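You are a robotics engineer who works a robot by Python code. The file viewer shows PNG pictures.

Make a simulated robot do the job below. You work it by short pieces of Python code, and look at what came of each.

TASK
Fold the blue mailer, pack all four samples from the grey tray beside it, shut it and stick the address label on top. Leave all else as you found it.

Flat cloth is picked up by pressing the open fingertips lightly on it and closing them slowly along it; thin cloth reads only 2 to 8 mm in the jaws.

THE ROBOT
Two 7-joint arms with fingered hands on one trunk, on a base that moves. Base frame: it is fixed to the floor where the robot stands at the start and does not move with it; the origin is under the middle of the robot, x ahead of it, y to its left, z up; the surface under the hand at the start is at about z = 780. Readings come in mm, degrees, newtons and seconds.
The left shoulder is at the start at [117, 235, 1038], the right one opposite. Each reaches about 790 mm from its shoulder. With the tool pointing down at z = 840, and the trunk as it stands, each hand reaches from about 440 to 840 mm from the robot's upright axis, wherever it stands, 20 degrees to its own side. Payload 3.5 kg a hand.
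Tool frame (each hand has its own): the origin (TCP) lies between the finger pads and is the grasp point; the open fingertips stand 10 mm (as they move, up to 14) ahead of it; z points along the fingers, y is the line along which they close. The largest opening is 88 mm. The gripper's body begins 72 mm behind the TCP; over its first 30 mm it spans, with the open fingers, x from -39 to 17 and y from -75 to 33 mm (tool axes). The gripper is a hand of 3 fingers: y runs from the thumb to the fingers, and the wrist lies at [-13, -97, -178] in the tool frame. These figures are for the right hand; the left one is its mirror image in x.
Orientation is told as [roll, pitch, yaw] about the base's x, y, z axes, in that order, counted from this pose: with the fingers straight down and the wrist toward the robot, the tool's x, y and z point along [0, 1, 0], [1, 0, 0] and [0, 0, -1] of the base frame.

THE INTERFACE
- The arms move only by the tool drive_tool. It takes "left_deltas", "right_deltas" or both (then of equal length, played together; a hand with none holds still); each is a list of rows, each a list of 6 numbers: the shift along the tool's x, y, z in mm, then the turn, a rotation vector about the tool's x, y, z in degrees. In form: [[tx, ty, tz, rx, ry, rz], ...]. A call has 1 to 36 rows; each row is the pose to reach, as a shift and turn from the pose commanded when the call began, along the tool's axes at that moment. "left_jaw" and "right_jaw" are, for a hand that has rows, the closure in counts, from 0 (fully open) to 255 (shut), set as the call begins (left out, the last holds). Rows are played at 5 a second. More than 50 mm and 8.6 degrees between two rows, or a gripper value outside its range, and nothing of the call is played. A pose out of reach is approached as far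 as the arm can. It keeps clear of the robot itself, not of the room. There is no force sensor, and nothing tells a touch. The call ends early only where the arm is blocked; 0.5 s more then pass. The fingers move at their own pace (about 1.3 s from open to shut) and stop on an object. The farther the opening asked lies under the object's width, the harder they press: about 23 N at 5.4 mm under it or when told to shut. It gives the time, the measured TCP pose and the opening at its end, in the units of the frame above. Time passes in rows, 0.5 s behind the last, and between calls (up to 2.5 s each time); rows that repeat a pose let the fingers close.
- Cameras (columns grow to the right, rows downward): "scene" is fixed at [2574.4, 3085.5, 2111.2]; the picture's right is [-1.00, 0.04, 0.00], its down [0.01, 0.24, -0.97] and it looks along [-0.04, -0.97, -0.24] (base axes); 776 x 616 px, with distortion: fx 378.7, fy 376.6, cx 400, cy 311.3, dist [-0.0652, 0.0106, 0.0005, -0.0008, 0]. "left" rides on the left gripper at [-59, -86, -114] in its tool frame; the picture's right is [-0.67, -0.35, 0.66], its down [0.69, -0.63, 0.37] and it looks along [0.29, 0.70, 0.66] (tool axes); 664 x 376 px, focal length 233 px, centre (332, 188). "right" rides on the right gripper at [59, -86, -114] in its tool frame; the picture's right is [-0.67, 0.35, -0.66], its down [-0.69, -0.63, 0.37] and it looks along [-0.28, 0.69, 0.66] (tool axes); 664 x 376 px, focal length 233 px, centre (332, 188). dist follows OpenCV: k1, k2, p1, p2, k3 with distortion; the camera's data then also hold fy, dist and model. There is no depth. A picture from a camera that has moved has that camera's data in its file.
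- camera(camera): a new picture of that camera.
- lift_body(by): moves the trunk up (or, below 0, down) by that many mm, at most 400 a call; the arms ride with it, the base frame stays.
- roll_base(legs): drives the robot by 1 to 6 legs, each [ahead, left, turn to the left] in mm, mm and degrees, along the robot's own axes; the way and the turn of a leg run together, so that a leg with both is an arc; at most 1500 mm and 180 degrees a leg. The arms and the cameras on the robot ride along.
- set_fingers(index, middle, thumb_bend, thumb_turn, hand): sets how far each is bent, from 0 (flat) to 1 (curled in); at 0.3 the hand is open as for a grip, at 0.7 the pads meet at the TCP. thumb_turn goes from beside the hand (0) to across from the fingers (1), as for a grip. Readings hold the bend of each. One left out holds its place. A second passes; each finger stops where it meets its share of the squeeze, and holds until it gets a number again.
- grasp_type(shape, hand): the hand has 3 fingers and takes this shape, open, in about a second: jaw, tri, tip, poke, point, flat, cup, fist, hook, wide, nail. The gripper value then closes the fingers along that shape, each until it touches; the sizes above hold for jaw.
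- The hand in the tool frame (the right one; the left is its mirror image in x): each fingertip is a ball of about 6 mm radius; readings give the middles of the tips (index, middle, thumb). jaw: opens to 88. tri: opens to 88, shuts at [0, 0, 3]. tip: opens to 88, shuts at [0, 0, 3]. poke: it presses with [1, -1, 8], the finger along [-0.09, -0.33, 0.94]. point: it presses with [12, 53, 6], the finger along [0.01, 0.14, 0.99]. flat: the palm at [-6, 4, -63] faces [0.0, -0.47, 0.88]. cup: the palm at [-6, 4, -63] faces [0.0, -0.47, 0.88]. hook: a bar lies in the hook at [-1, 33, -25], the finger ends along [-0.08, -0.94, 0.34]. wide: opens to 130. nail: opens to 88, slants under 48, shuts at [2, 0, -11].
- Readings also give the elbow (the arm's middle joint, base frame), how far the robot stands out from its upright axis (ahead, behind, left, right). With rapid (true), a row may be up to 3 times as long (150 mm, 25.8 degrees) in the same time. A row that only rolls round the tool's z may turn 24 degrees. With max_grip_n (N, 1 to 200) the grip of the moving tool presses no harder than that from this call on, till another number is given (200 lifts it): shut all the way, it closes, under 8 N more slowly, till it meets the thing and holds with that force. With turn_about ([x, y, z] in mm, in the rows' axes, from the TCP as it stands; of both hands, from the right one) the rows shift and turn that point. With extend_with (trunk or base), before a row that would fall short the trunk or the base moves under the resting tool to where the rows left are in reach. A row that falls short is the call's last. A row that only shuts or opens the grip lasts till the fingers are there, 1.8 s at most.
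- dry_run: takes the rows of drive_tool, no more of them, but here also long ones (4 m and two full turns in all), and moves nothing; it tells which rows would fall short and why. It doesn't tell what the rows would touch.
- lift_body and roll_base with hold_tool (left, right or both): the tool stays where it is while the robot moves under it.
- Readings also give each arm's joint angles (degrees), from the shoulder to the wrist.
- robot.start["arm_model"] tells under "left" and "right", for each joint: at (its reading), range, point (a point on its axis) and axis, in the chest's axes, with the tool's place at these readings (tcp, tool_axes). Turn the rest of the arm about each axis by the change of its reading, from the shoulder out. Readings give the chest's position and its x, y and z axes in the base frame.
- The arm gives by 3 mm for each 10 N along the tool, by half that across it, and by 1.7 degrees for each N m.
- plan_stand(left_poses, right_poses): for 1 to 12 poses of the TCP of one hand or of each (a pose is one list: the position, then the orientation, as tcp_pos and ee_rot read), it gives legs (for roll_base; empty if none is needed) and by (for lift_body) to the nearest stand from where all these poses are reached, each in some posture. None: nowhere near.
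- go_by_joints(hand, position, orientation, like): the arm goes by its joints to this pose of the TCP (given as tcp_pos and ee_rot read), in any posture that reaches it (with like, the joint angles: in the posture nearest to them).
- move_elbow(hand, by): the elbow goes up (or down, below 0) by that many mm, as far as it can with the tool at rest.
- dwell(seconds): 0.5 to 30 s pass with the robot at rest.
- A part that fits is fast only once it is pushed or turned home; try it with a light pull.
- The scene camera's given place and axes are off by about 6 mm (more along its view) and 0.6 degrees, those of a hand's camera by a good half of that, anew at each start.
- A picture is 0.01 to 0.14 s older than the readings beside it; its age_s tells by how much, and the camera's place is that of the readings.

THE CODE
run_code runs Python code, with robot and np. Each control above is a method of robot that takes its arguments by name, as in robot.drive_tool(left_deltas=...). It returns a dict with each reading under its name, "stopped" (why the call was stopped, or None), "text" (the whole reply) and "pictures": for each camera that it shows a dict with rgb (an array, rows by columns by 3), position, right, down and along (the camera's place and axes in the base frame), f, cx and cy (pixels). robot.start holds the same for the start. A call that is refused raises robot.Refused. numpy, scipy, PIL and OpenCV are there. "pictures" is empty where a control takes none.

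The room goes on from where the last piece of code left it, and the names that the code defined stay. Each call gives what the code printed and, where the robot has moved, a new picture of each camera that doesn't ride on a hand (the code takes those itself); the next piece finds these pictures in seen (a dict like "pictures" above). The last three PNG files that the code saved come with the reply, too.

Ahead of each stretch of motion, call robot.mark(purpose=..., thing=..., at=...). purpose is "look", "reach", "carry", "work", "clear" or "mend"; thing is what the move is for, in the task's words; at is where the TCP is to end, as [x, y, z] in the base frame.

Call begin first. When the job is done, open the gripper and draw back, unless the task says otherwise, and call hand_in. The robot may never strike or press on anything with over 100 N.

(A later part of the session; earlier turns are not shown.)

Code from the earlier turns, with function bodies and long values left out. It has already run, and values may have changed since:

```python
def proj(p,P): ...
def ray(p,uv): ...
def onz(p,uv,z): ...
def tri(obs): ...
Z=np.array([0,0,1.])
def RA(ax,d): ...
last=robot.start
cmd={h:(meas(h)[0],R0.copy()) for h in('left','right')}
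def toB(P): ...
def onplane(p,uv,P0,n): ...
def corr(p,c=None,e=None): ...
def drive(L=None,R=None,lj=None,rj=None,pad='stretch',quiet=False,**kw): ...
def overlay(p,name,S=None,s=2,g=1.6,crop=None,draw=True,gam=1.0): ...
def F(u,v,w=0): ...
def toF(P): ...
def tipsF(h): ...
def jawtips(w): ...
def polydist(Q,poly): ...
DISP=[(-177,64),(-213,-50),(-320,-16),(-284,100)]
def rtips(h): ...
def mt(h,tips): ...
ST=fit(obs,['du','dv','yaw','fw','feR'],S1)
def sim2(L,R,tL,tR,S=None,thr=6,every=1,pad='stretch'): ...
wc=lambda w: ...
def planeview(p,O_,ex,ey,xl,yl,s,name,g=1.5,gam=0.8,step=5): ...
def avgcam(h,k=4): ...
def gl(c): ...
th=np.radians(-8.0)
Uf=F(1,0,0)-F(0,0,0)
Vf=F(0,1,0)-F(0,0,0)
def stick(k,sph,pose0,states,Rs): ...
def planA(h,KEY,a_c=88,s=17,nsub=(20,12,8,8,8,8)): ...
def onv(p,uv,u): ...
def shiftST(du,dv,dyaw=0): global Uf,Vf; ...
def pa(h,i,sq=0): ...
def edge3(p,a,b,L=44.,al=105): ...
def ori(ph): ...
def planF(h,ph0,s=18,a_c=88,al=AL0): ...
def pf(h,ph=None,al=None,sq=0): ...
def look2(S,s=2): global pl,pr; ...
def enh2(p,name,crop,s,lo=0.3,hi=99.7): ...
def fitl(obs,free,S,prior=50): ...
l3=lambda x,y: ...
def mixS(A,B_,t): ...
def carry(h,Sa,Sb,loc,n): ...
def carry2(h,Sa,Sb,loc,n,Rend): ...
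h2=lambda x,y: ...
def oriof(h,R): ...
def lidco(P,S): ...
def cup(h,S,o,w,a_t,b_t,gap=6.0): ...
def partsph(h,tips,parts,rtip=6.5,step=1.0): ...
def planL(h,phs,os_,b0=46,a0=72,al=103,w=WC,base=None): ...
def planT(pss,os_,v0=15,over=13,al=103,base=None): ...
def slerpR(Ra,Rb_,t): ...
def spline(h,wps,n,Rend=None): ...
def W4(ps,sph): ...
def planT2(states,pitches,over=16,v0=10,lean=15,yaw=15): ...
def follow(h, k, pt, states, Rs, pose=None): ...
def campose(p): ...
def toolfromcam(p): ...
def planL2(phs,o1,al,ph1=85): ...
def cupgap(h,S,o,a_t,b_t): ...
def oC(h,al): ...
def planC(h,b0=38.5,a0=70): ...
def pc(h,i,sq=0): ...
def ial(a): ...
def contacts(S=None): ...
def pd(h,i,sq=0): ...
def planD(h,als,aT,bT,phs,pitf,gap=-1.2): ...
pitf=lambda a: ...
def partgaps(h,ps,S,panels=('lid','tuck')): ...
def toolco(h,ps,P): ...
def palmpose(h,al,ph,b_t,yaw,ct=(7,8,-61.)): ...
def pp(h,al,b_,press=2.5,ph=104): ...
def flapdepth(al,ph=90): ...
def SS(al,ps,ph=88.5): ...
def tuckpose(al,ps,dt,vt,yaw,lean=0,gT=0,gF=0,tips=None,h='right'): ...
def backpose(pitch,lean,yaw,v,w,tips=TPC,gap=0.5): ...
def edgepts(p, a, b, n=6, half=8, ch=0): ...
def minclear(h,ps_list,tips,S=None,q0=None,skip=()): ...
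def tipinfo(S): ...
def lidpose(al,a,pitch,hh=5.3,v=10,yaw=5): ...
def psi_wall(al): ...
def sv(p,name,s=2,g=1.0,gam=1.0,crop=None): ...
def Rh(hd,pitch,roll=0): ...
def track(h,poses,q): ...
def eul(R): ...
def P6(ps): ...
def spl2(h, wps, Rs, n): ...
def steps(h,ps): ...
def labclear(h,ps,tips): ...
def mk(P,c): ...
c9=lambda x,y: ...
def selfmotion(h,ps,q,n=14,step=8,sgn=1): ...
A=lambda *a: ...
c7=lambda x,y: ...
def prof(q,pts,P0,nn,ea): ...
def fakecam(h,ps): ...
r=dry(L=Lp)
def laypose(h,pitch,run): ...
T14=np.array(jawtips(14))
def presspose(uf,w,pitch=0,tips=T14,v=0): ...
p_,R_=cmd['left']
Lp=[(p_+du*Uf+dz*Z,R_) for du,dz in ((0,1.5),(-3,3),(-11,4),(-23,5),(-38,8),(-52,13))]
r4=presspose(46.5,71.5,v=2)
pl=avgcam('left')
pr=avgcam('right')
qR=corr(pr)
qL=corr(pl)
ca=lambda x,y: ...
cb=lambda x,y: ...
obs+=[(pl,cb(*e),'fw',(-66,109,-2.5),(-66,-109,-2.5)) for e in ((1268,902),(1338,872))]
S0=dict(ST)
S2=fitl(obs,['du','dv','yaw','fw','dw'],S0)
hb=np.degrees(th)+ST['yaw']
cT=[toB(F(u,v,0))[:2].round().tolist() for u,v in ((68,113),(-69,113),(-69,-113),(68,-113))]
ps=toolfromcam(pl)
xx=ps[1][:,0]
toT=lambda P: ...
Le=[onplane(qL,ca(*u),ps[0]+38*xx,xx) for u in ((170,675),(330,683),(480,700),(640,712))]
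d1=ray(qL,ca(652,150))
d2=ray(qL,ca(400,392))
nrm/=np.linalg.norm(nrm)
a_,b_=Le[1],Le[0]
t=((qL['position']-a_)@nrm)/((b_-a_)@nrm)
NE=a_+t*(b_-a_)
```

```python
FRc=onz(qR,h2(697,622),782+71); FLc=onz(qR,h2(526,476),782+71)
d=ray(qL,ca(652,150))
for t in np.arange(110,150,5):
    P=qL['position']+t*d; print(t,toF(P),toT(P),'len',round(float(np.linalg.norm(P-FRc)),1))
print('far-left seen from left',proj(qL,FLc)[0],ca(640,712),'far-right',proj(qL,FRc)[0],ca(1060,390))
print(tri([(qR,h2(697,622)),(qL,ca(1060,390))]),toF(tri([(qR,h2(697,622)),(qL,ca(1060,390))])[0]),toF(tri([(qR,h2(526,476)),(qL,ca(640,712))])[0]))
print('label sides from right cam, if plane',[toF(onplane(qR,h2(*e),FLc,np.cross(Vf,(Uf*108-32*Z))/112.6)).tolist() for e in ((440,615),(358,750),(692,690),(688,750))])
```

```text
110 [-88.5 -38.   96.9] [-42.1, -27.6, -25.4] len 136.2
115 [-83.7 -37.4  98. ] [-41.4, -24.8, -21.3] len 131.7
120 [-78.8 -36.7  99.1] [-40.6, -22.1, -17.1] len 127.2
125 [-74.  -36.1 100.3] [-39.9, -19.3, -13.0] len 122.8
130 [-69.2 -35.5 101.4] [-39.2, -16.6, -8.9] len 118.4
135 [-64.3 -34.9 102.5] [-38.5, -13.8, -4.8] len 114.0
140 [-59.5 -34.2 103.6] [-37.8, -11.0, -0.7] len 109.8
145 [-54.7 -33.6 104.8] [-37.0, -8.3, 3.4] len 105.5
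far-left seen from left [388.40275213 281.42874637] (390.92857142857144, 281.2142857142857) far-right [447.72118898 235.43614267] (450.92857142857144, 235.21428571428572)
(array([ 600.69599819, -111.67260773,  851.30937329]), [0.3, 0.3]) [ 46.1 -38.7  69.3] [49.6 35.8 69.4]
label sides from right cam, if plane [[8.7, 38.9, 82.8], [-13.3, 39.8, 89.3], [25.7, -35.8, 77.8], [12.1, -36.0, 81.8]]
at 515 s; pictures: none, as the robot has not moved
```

```python
p_,R_=cmd['left']; tg=(p_+6*Uf-5*Z,R_)
robot.mark(purpose='mend',thing='address label',at=tg[0].round().tolist())
drive(L=[(p_+4*Uf-3*Z,R_),tg,tg,tg],lj=255,max_grip_n=8); print(rtips('left').round(1),tipsF('left'))
def looklab():
    global pl,pr,qL,qR
    pl=avgcam('left'); pr=avgcam('right'); qL,qR=corr(pl),corr(pr)
    overlay(pl,'l.png',ST,s=3.4,crop=(270,110,664,376),draw=False,g=1.5,gam=0.7)
    planeview(pr,F(0,0,69.7),-Vf,-Uf,(-120,120),(-100,70),5,'a.png',g=1.1,gam=0.9,step=10)
looklab()
```

```text
{"left joints allow a turn about the tool's z of": [100.0, -20.0]}
t 516.4
left B [-160.9 -170.9  108. ] err(B) [-2.8  0.8  1.7] aerr [ 0.  -0.4 -0.1] w 5.9 tips [[-158.3, -175.6, 107.1], [-159.9, -161.3, 111.6], [-163.2, -173.3, 98.3]] q [40.0, -1.0, -64.0, 86.0, 70.0, 97.0, -125.0] elb [219.0, 186.0, 856.0]
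[[  5.2  -0.4   1.6]
 [ -9.    4.5   1.8]
 [  1.8 -10.1   0.8]] [[-47.7, -0.0, 107.1], [-45.5, 14.1, 111.6], [-51.8, 3.5, 98.3]]
at 516 s; pictures: scene, l.png, a.png
```

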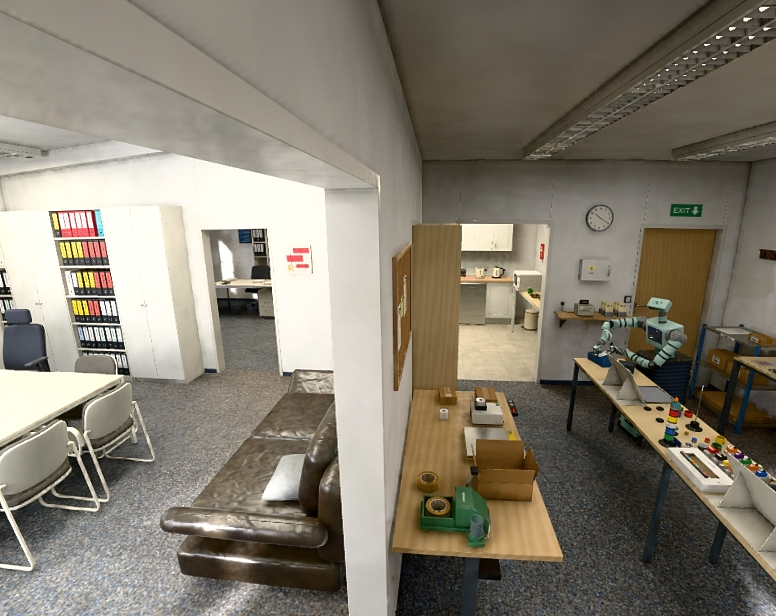

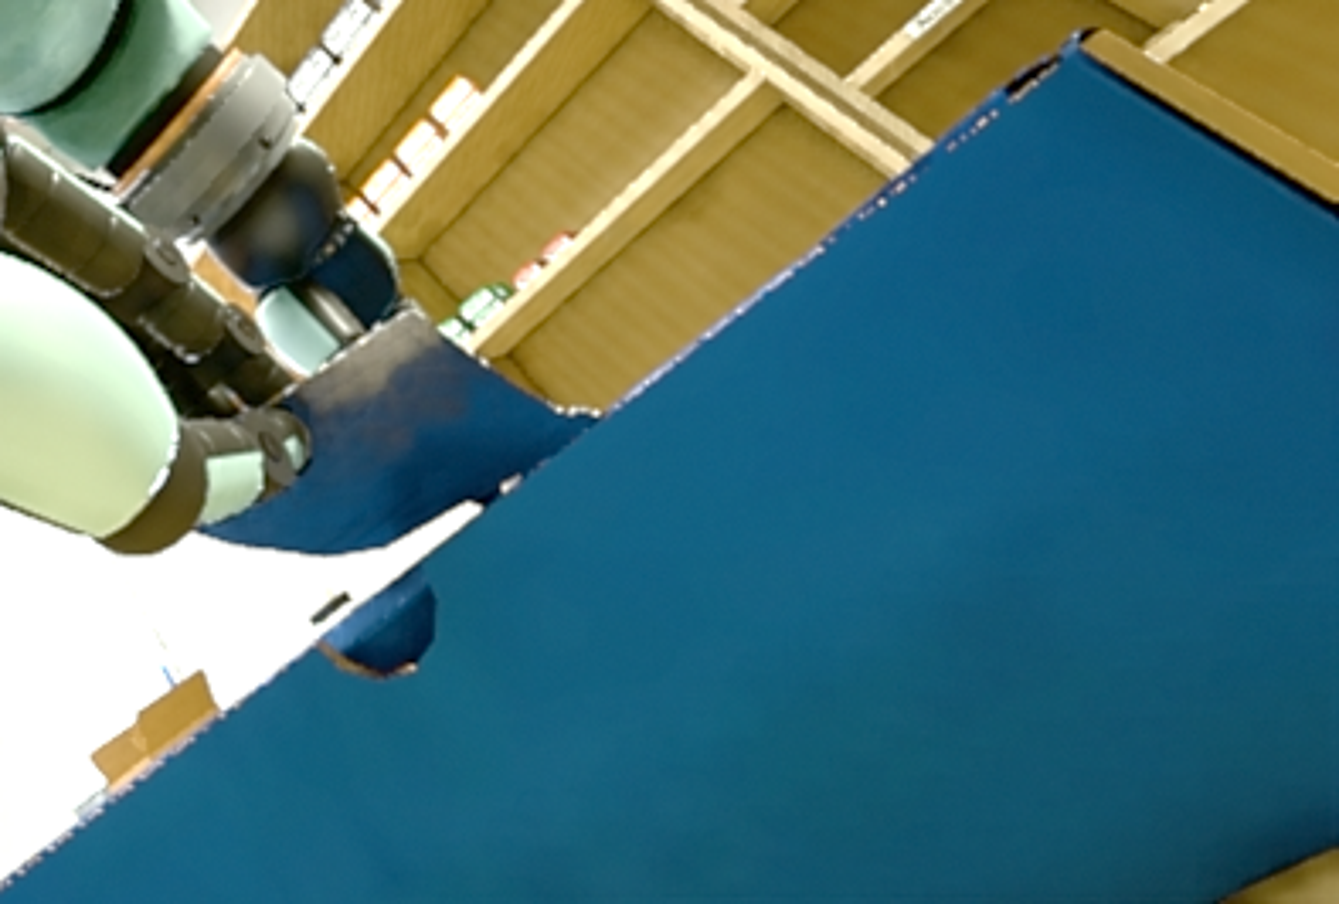

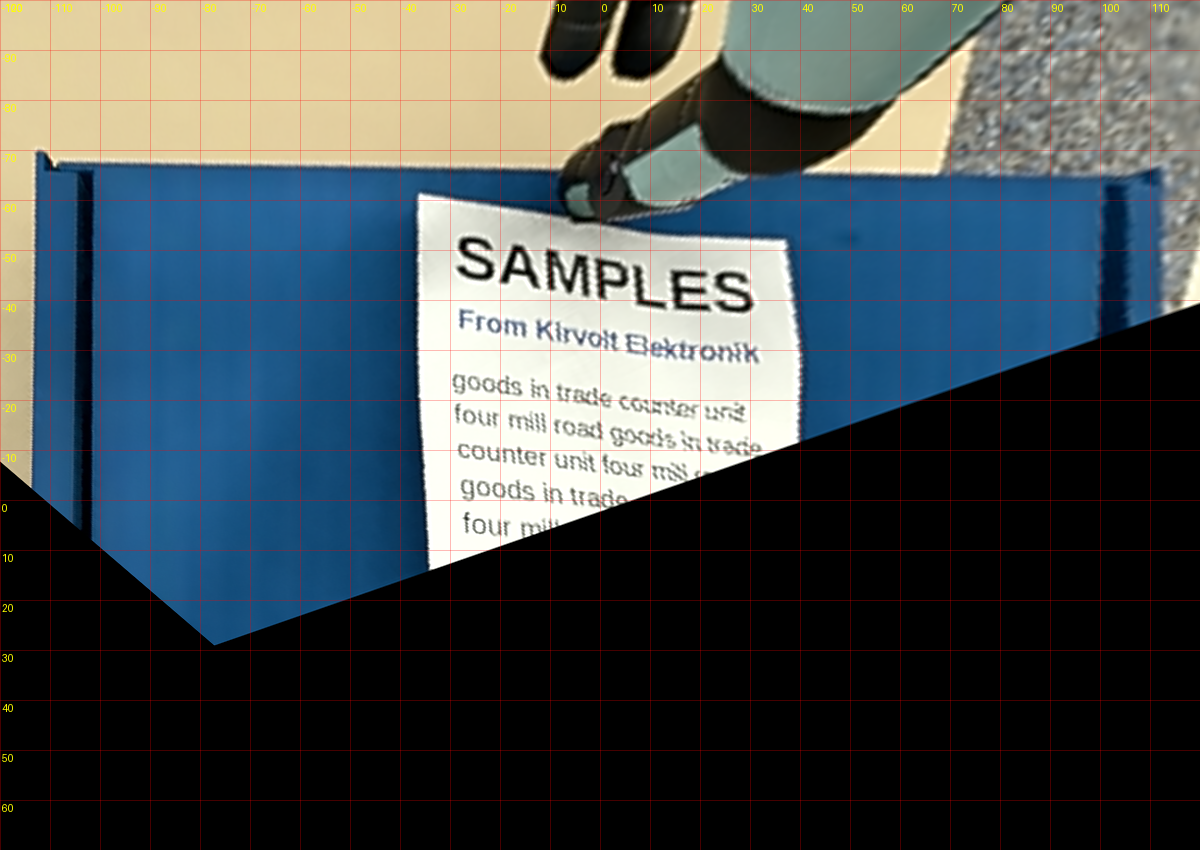

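```python
looklab(); print(last['clock'],rtips('left').round(1),last['left_opening'] if 'left_opening' in last else '')
overlay(pl,'b.png',ST,s=8,crop=(300,180,460,300),draw=False,g=1.7,gam=0.55)
print([k for k in last if 'left' in k])
```

```text
516.4 [[  5.2  -0.4   1.6]
 [ -9.    4.5   1.8]
 [  1.8 -10.1   0.8]] 
['left_tcp_pos', 'left_ee_rot', 'left_grip_width', 'left_shape', 'left_bend', 'left_fingertips', 'left_joint angles', 'left_elbow', 'trunk travel left (down, up)', "left joints allow a turn about the tool's z of", 'left hand out of reach, approached as far as the arm can']
at 516 s; pictures: l.png, a.png, b.png
```

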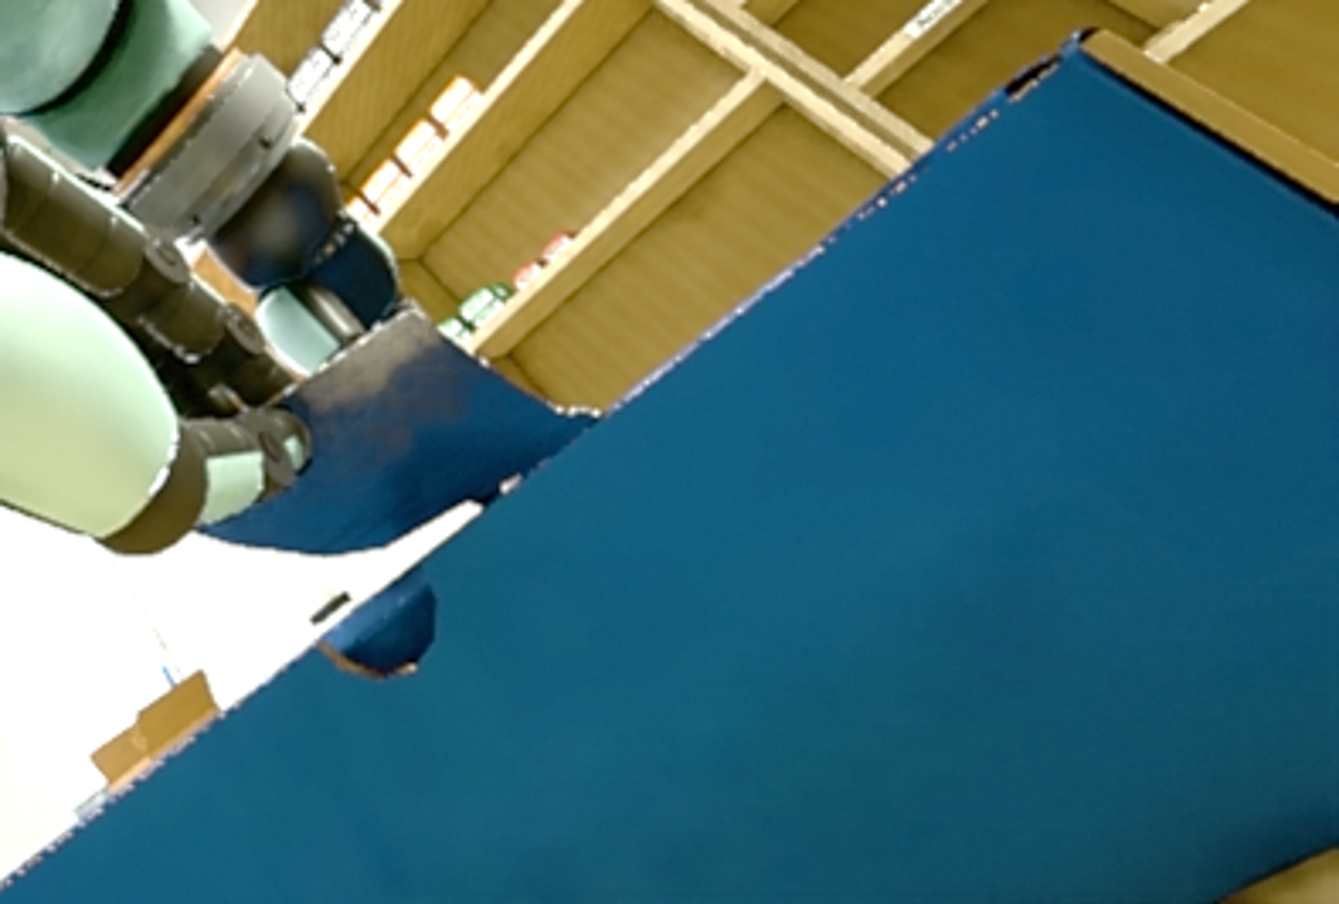

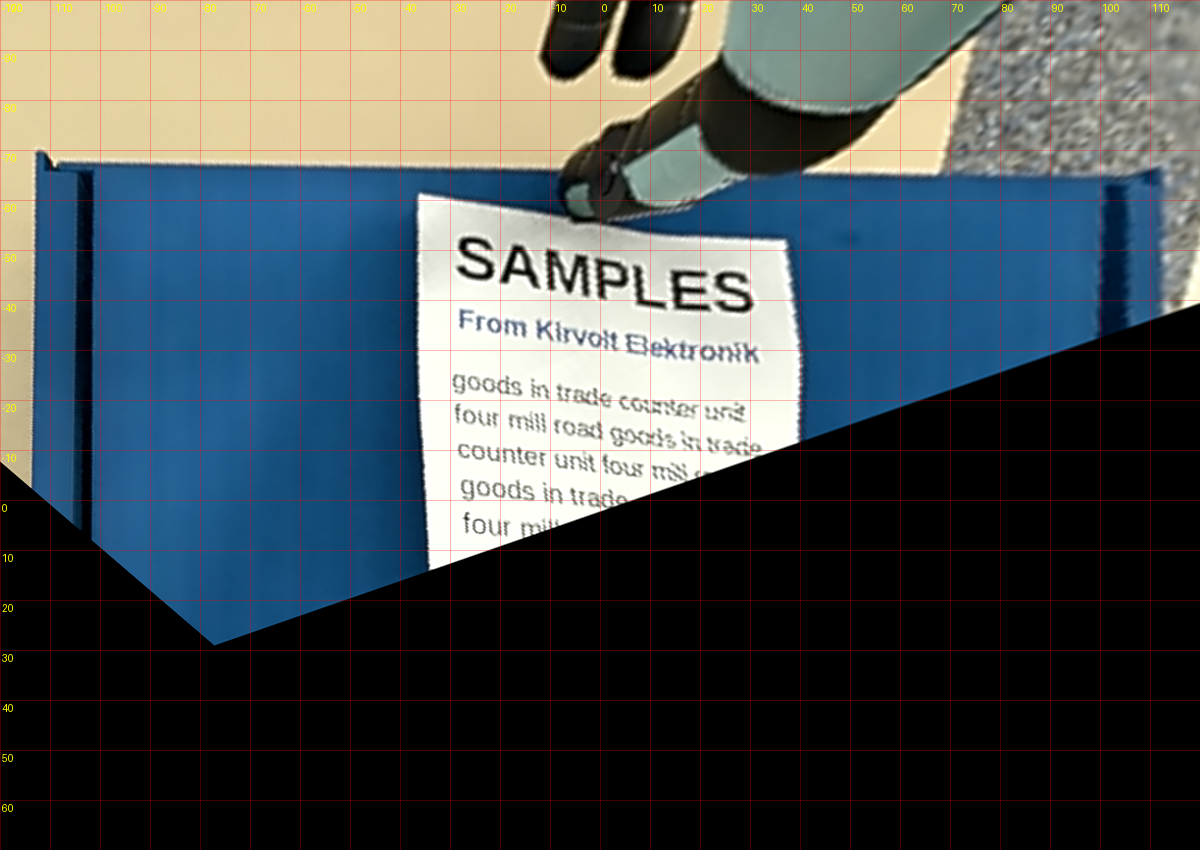

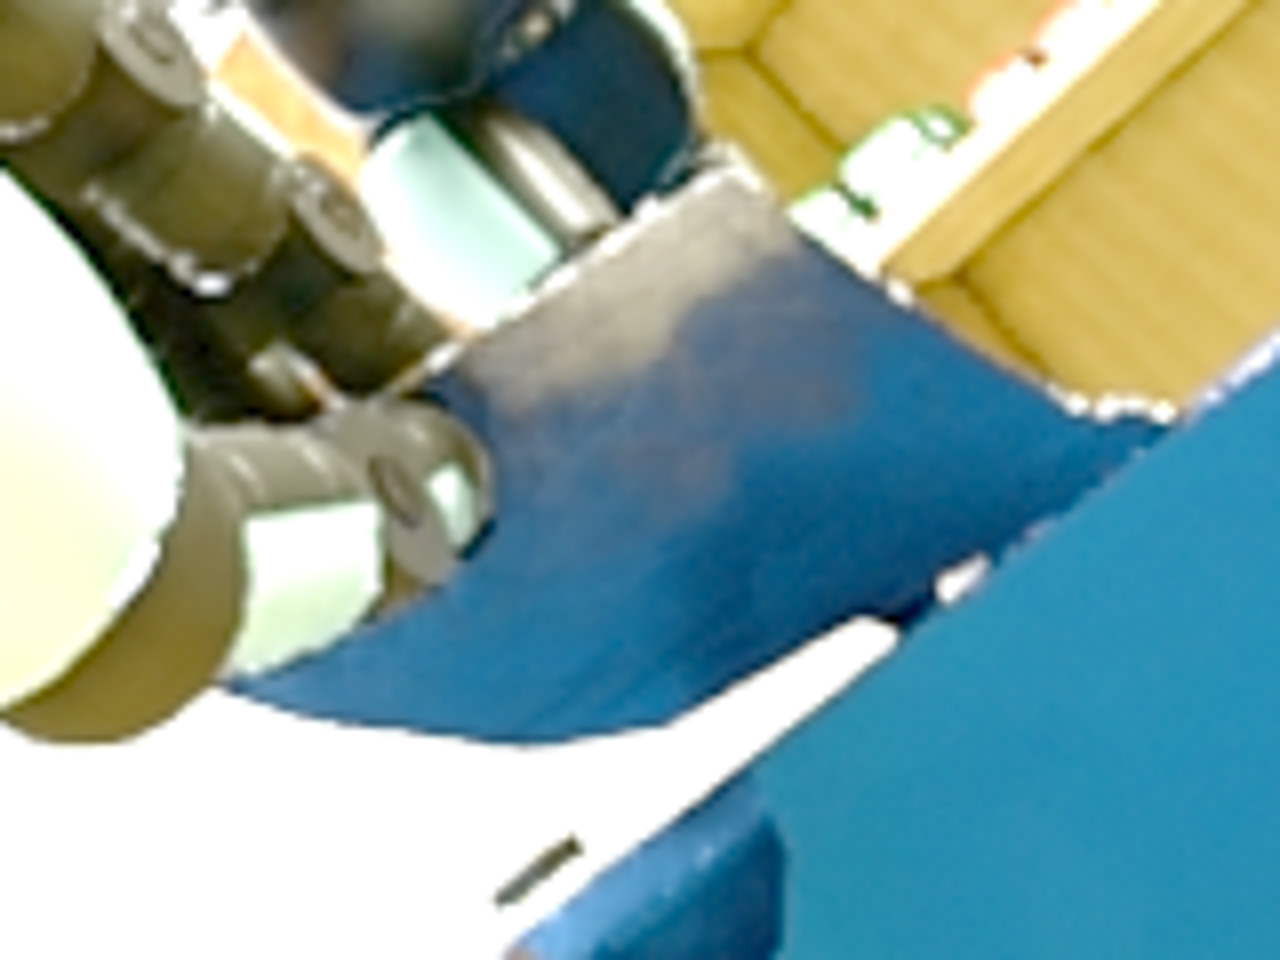

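```python
c8=lambda x,y:(300+x/8-.5,180+y/8-.5)
pv=lambda x,y,w=69.7,xl=-120,yl=-100,s=5: F(-(yl+y/s),-(xl+x/s),w)
uvR=lambda x,y: proj(qR,pv(x,y))[0]
for nm,a,b in (('farL',(418,193),(668,722)),('farR',(787,240),(1175,420))):
    P,e=tri([(qR,uvR(*a)),(qL,c8(*b))]); print(nm,toF(P),e)
print('farL at heights',[toF(onz(qR,uvR(418,193),782+w)).tolist() for w in (70,74,78,82)])
print('lid back',[toF(pv(*a))[:2].tolist() for a in ((95,163),(560,170),(1100,177))])
ps=toolfromcam(pl); print('left tcp',toF(ps[0]),'cmd',toF(cmd['left'][0]),eul(cmd['left'][1]).round(1),hb,'right',toF(toolfromcam(pr)[0]),toF(cmd['right'][0]))
```

```text
farL [58.1 37.4 76. ] [0.7, 0.7]
farR [ 52.5 -37.6  68. ] [1.0, 1.0]
farL at heights [[61.2, 36.5, 70.0], [58.9, 37.6, 74.0], [56.6, 38.7, 78.0], [54.3, 39.7, 82.0]]
lid back [[67.4, 101.0], [66.0, 8.0], [64.6, -100.0]]
left tcp [-49.    4.5 107.2] cmd [-46.5   3.7 106.3] [ -0. -69.   6.] 7.081557385706624 right [74.2  3.5 76.7] [75.7  3.3 74.3]
at 516 s; pictures: none, as the robot has not moved
```

```python
shiftST(0.5,0.3,-0.8); hb=np.degrees(th)+ST['yaw']
p_,R_=cmd['left']; c=toF(p_); print(c,hb)
tg=(F(c[0]+2.5,-0.5,101),Rh(6+2.2,65,-5))
Lp=[cmd['left'],(p_*0.6+tg[0]*0.4,slerpR(R_,tg[1],0.4)),(p_*0.25+tg[0]*0.75,slerpR(R_,tg[1],0.75)),tg]
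pr_,Rr=cmd['right']; r5=presspose(47,96,v=0)
Rp=[(pr_+12*Z,Rr),(pr_+22*Z-10*Uf,Rr),(r5[0]*0.75+pr_*0.25+8*Z,r5[1]),r5]
tl=rtips('left'); print(minclear('left',Lp,tl)[0]); sim2(Lp,Rp,tl,T14,thr=5)
robot.mark(purpose='mend',thing='address label',at=tg[0].round().tolist())
drive(L=Lp,R=Rp); print(rtips('left').round(1),tipsF('left')); looklab()
```

```text
[-47.    2.8 106.3] 6.281557385706623
[('thb-lid', 9.7), ('thb-lid', 8.2), ('thb-lid', 6.8), ('thb-lid', 5.9)]
0 L {}  R {}  (67.5, 'mid', 'flange')
1 L {}  R {}  (67.0, 'mid', 'thb')
2 L {}  R {}  (45.9, 'mid', 'thb')
3 L {}  R {}  (35.2, 'mid', 'thb')
{"left joints allow a turn about the tool's z of": [100.0, -20.0], "right joints allow a turn about the tool's z of": [100.0, -130.0]}
t 517.7
left B [-156.4 -173.2  102.9] err(B) [-1.6  1.   1.9] aerr [ 0.4 -0.3  0. ] w 1.1 tips [[-154.2, -178.9, 100.1], [-154.9, -163.8, 101.9], [-158.2, -174.4, 92.9]] q [43.0, -2.0, -66.0, 85.0, 73.0, 105.0, -125.0] elb [234.0, 180.0, 863.0]
right B [ -80.2 -152.9   99.8] err(B) [-1.  -0.3  1. ] aerr [-0.1 -0.5 -0.1] w 14.6 tips [[-70.1, -144.9, 95.7], [-65.8, -158.2, 97.3], [-94.5, -156.3, 97.9]] q [87.0, 46.0, -77.0, 99.0, 72.0, -81.0, 97.0] elb [362.0, -351.0, 1103.0]
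[[  5.9  -2.8   1.9]
 [ -8.6   1.4   3.8]
 [ -0.1 -10.    2.3]] [[-45.0, -5.2, 100.1], [-42.0, 9.6, 101.9], [-47.8, 0.1, 92.9]]
at 518 s; pictures: scene, l.png, a.png
```

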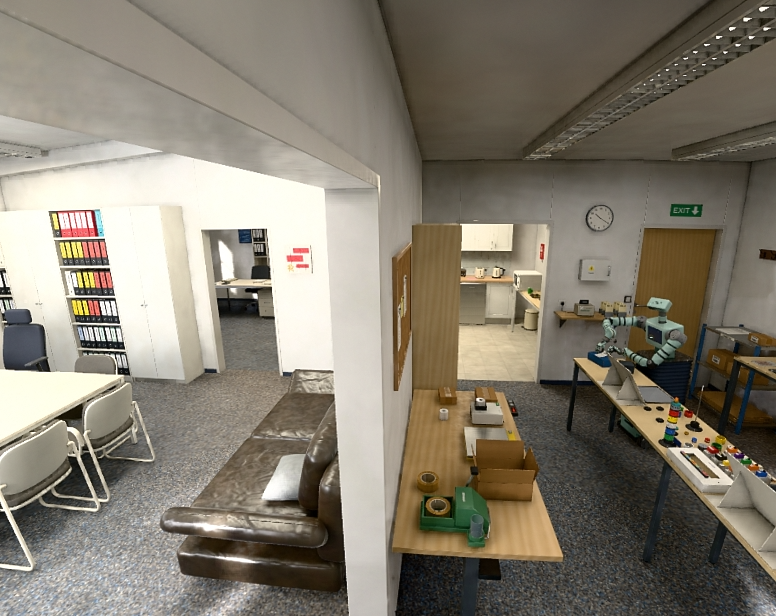

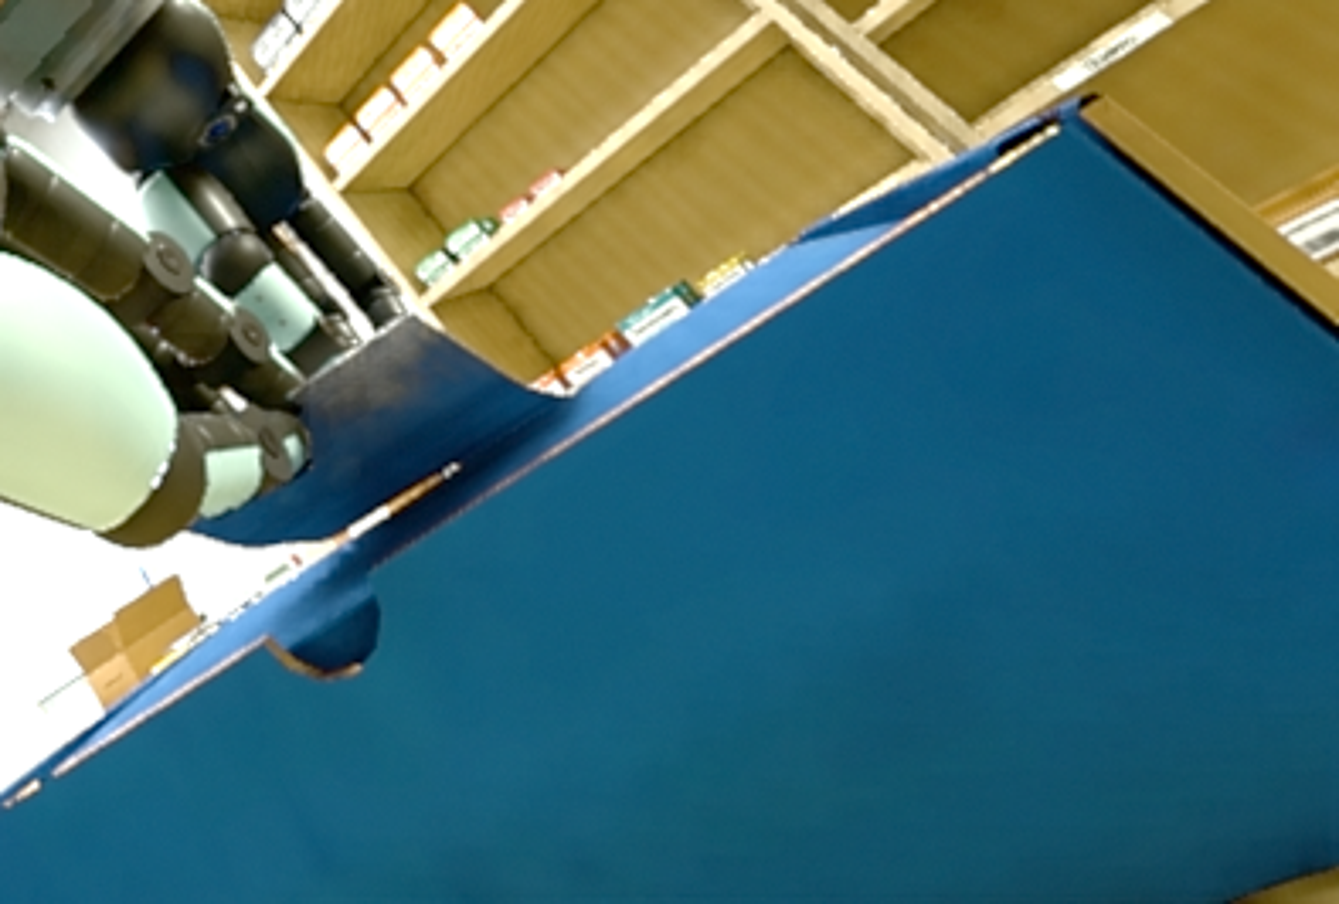

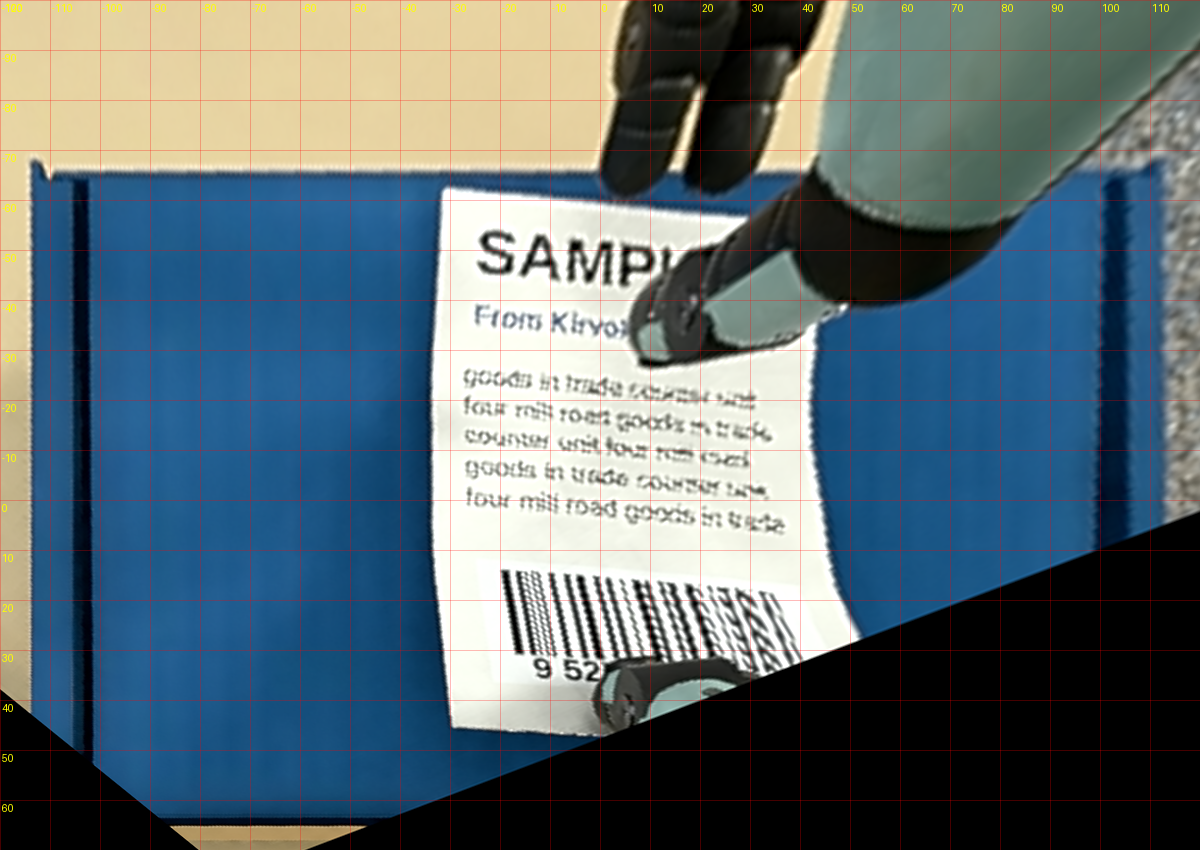

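```python
p_,R_=cmd['left']; tg=(p_,RA(Z,2.6)@RA(R_[:,2]*[1,1,0]/np.linalg.norm(R_[:2,2]),-2)@R_)
Rp=[presspose(47.5,90,v=-1),presspose(48,84,v=-1),presspose(48,78,v=-1),presspose(48,74,v=-1),presspose(48,70.5,v=-1)]
robot.mark(purpose='work',thing='address label',at=Rp[-1][0].round().tolist())
drive(L=[tg],R=Rp,pad='hold'); print(rtips('right').round(1),tipsF('right')); looklab()
```

```text
{"left joints allow a turn about the tool's z of": [100.0, -20.0], "right joints allow a turn about the tool's z of": [100.0, -120.0]}
t 519.0
left B [-157.3 -174.5  102.9] err(B) [-2.5 -0.3  1.9] aerr [ 0.2 -0.3  0. ] w 0.0 tips [[-154.8, -180.2, 100.3], [-156.3, -165.1, 101.6], [-159.1, -177.1, 92.8]] q [44.0, -4.0, -65.0, 82.0, 71.0, 110.0, -125.0] elb [231.0, 170.0, 864.0]
right B [ -78.6 -154.5   79.5] err(B) [-0.6 -1.3  6.2] aerr [ 0.1 -0.8 -0.1] w 15.0 tips [[-68.4, -146.6, 75.5], [-64.2, -159.9, 77.1], [-91.0, -158.0, 77.5]] q [84.0, 45.0, -78.0, 97.0, 68.0, -79.0, 97.0] elb [359.0, -352.0, 1088.0]
[[  5.2  11.7   4.2]
 [ -8.7  12.6   2.6]
 [ -0.3 -12.9   1.8]] [[46.0, 4.9, 75.5], [46.9, -9.0, 77.1], [21.4, -0.6, 77.5]]
at 519 s; pictures: scene, l.png, a.png
```

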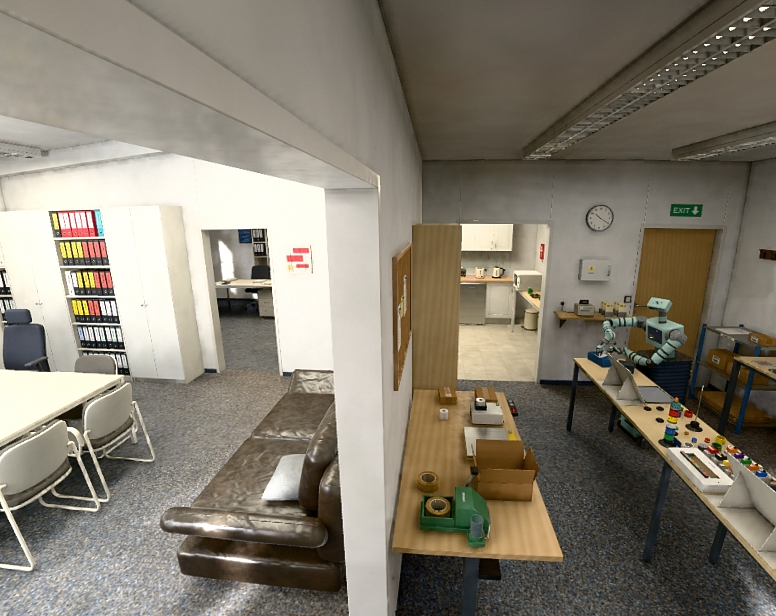

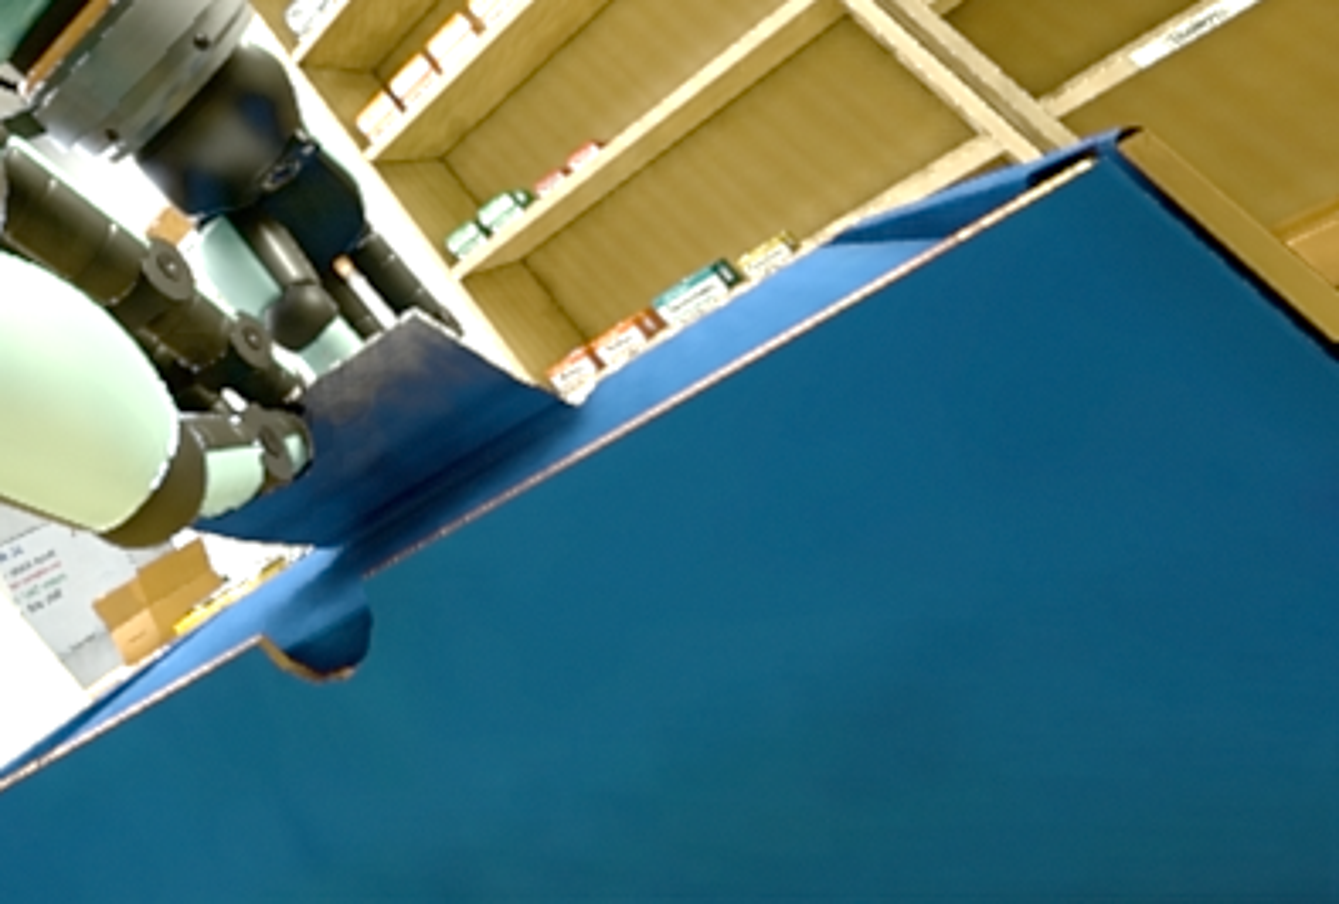

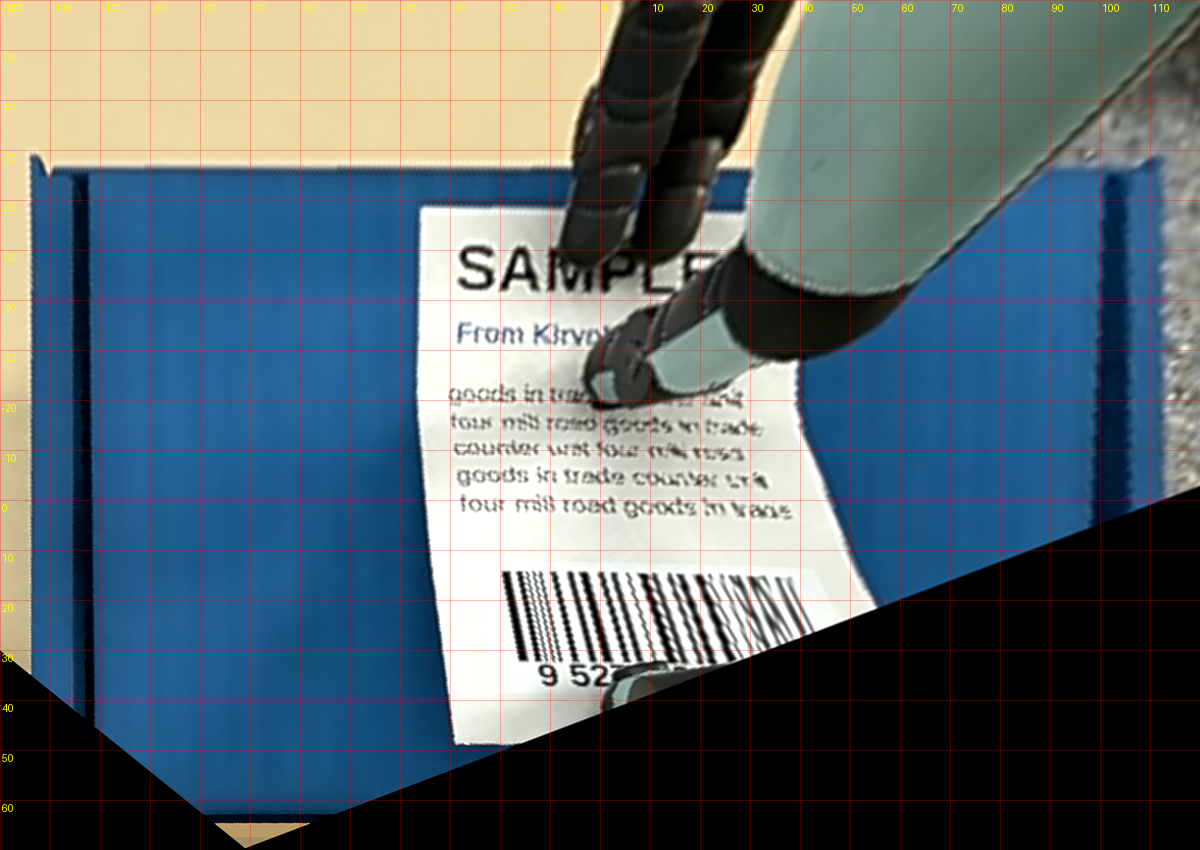

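```python
robot.mark(purpose='clear',thing='address label',at=(cmd['left'][0]-7*Uf).round().tolist())
t0=last['clock']; r=drive(L=[cmd['left']],lj=wc(22),max_grip_n=200); print(last['clock']-t0,rtips('left').round(1),tipsF('left'),last['left_bend'])
looklab(); import shutil; shutil.copy('l.png','b.png')
print(tipsF('right'))
```

```text
{"left joints allow a turn about the tool's z of": [100.0, -20.0]}
t 520.7
left B [-157.  -174.6  102.8] err(B) [-2.2 -0.4  1.8] aerr [ 0.2 -0.3  0. ] w 30.5 tips [[-145.8, -174.3, 116.4], [-150.7, -161.3, 116.6], [-164.9, -181.6, 77.9]] q [44.0, -4.0, -65.0, 82.0, 71.0, 110.0, -125.0] elb [233.0, 166.0, 863.0]
1.7000000000000455 [[  5.   16.4   4.3]
 [ -8.8  17.9   3.1]
 [  1.1 -27.    1.7]] [[-35.7, -2.9, 116.4], [-37.3, 11.0, 116.6], [-56.1, -5.2, 77.9]] [0.6, 0.6, 0.53, 1.0]
[[46.8, 4.9, 74.0], [45.8, -9.6, 73.6], [29.0, 1.2, 73.9]]
at 521 s; pictures: scene, l.png, a.png, b.png
```

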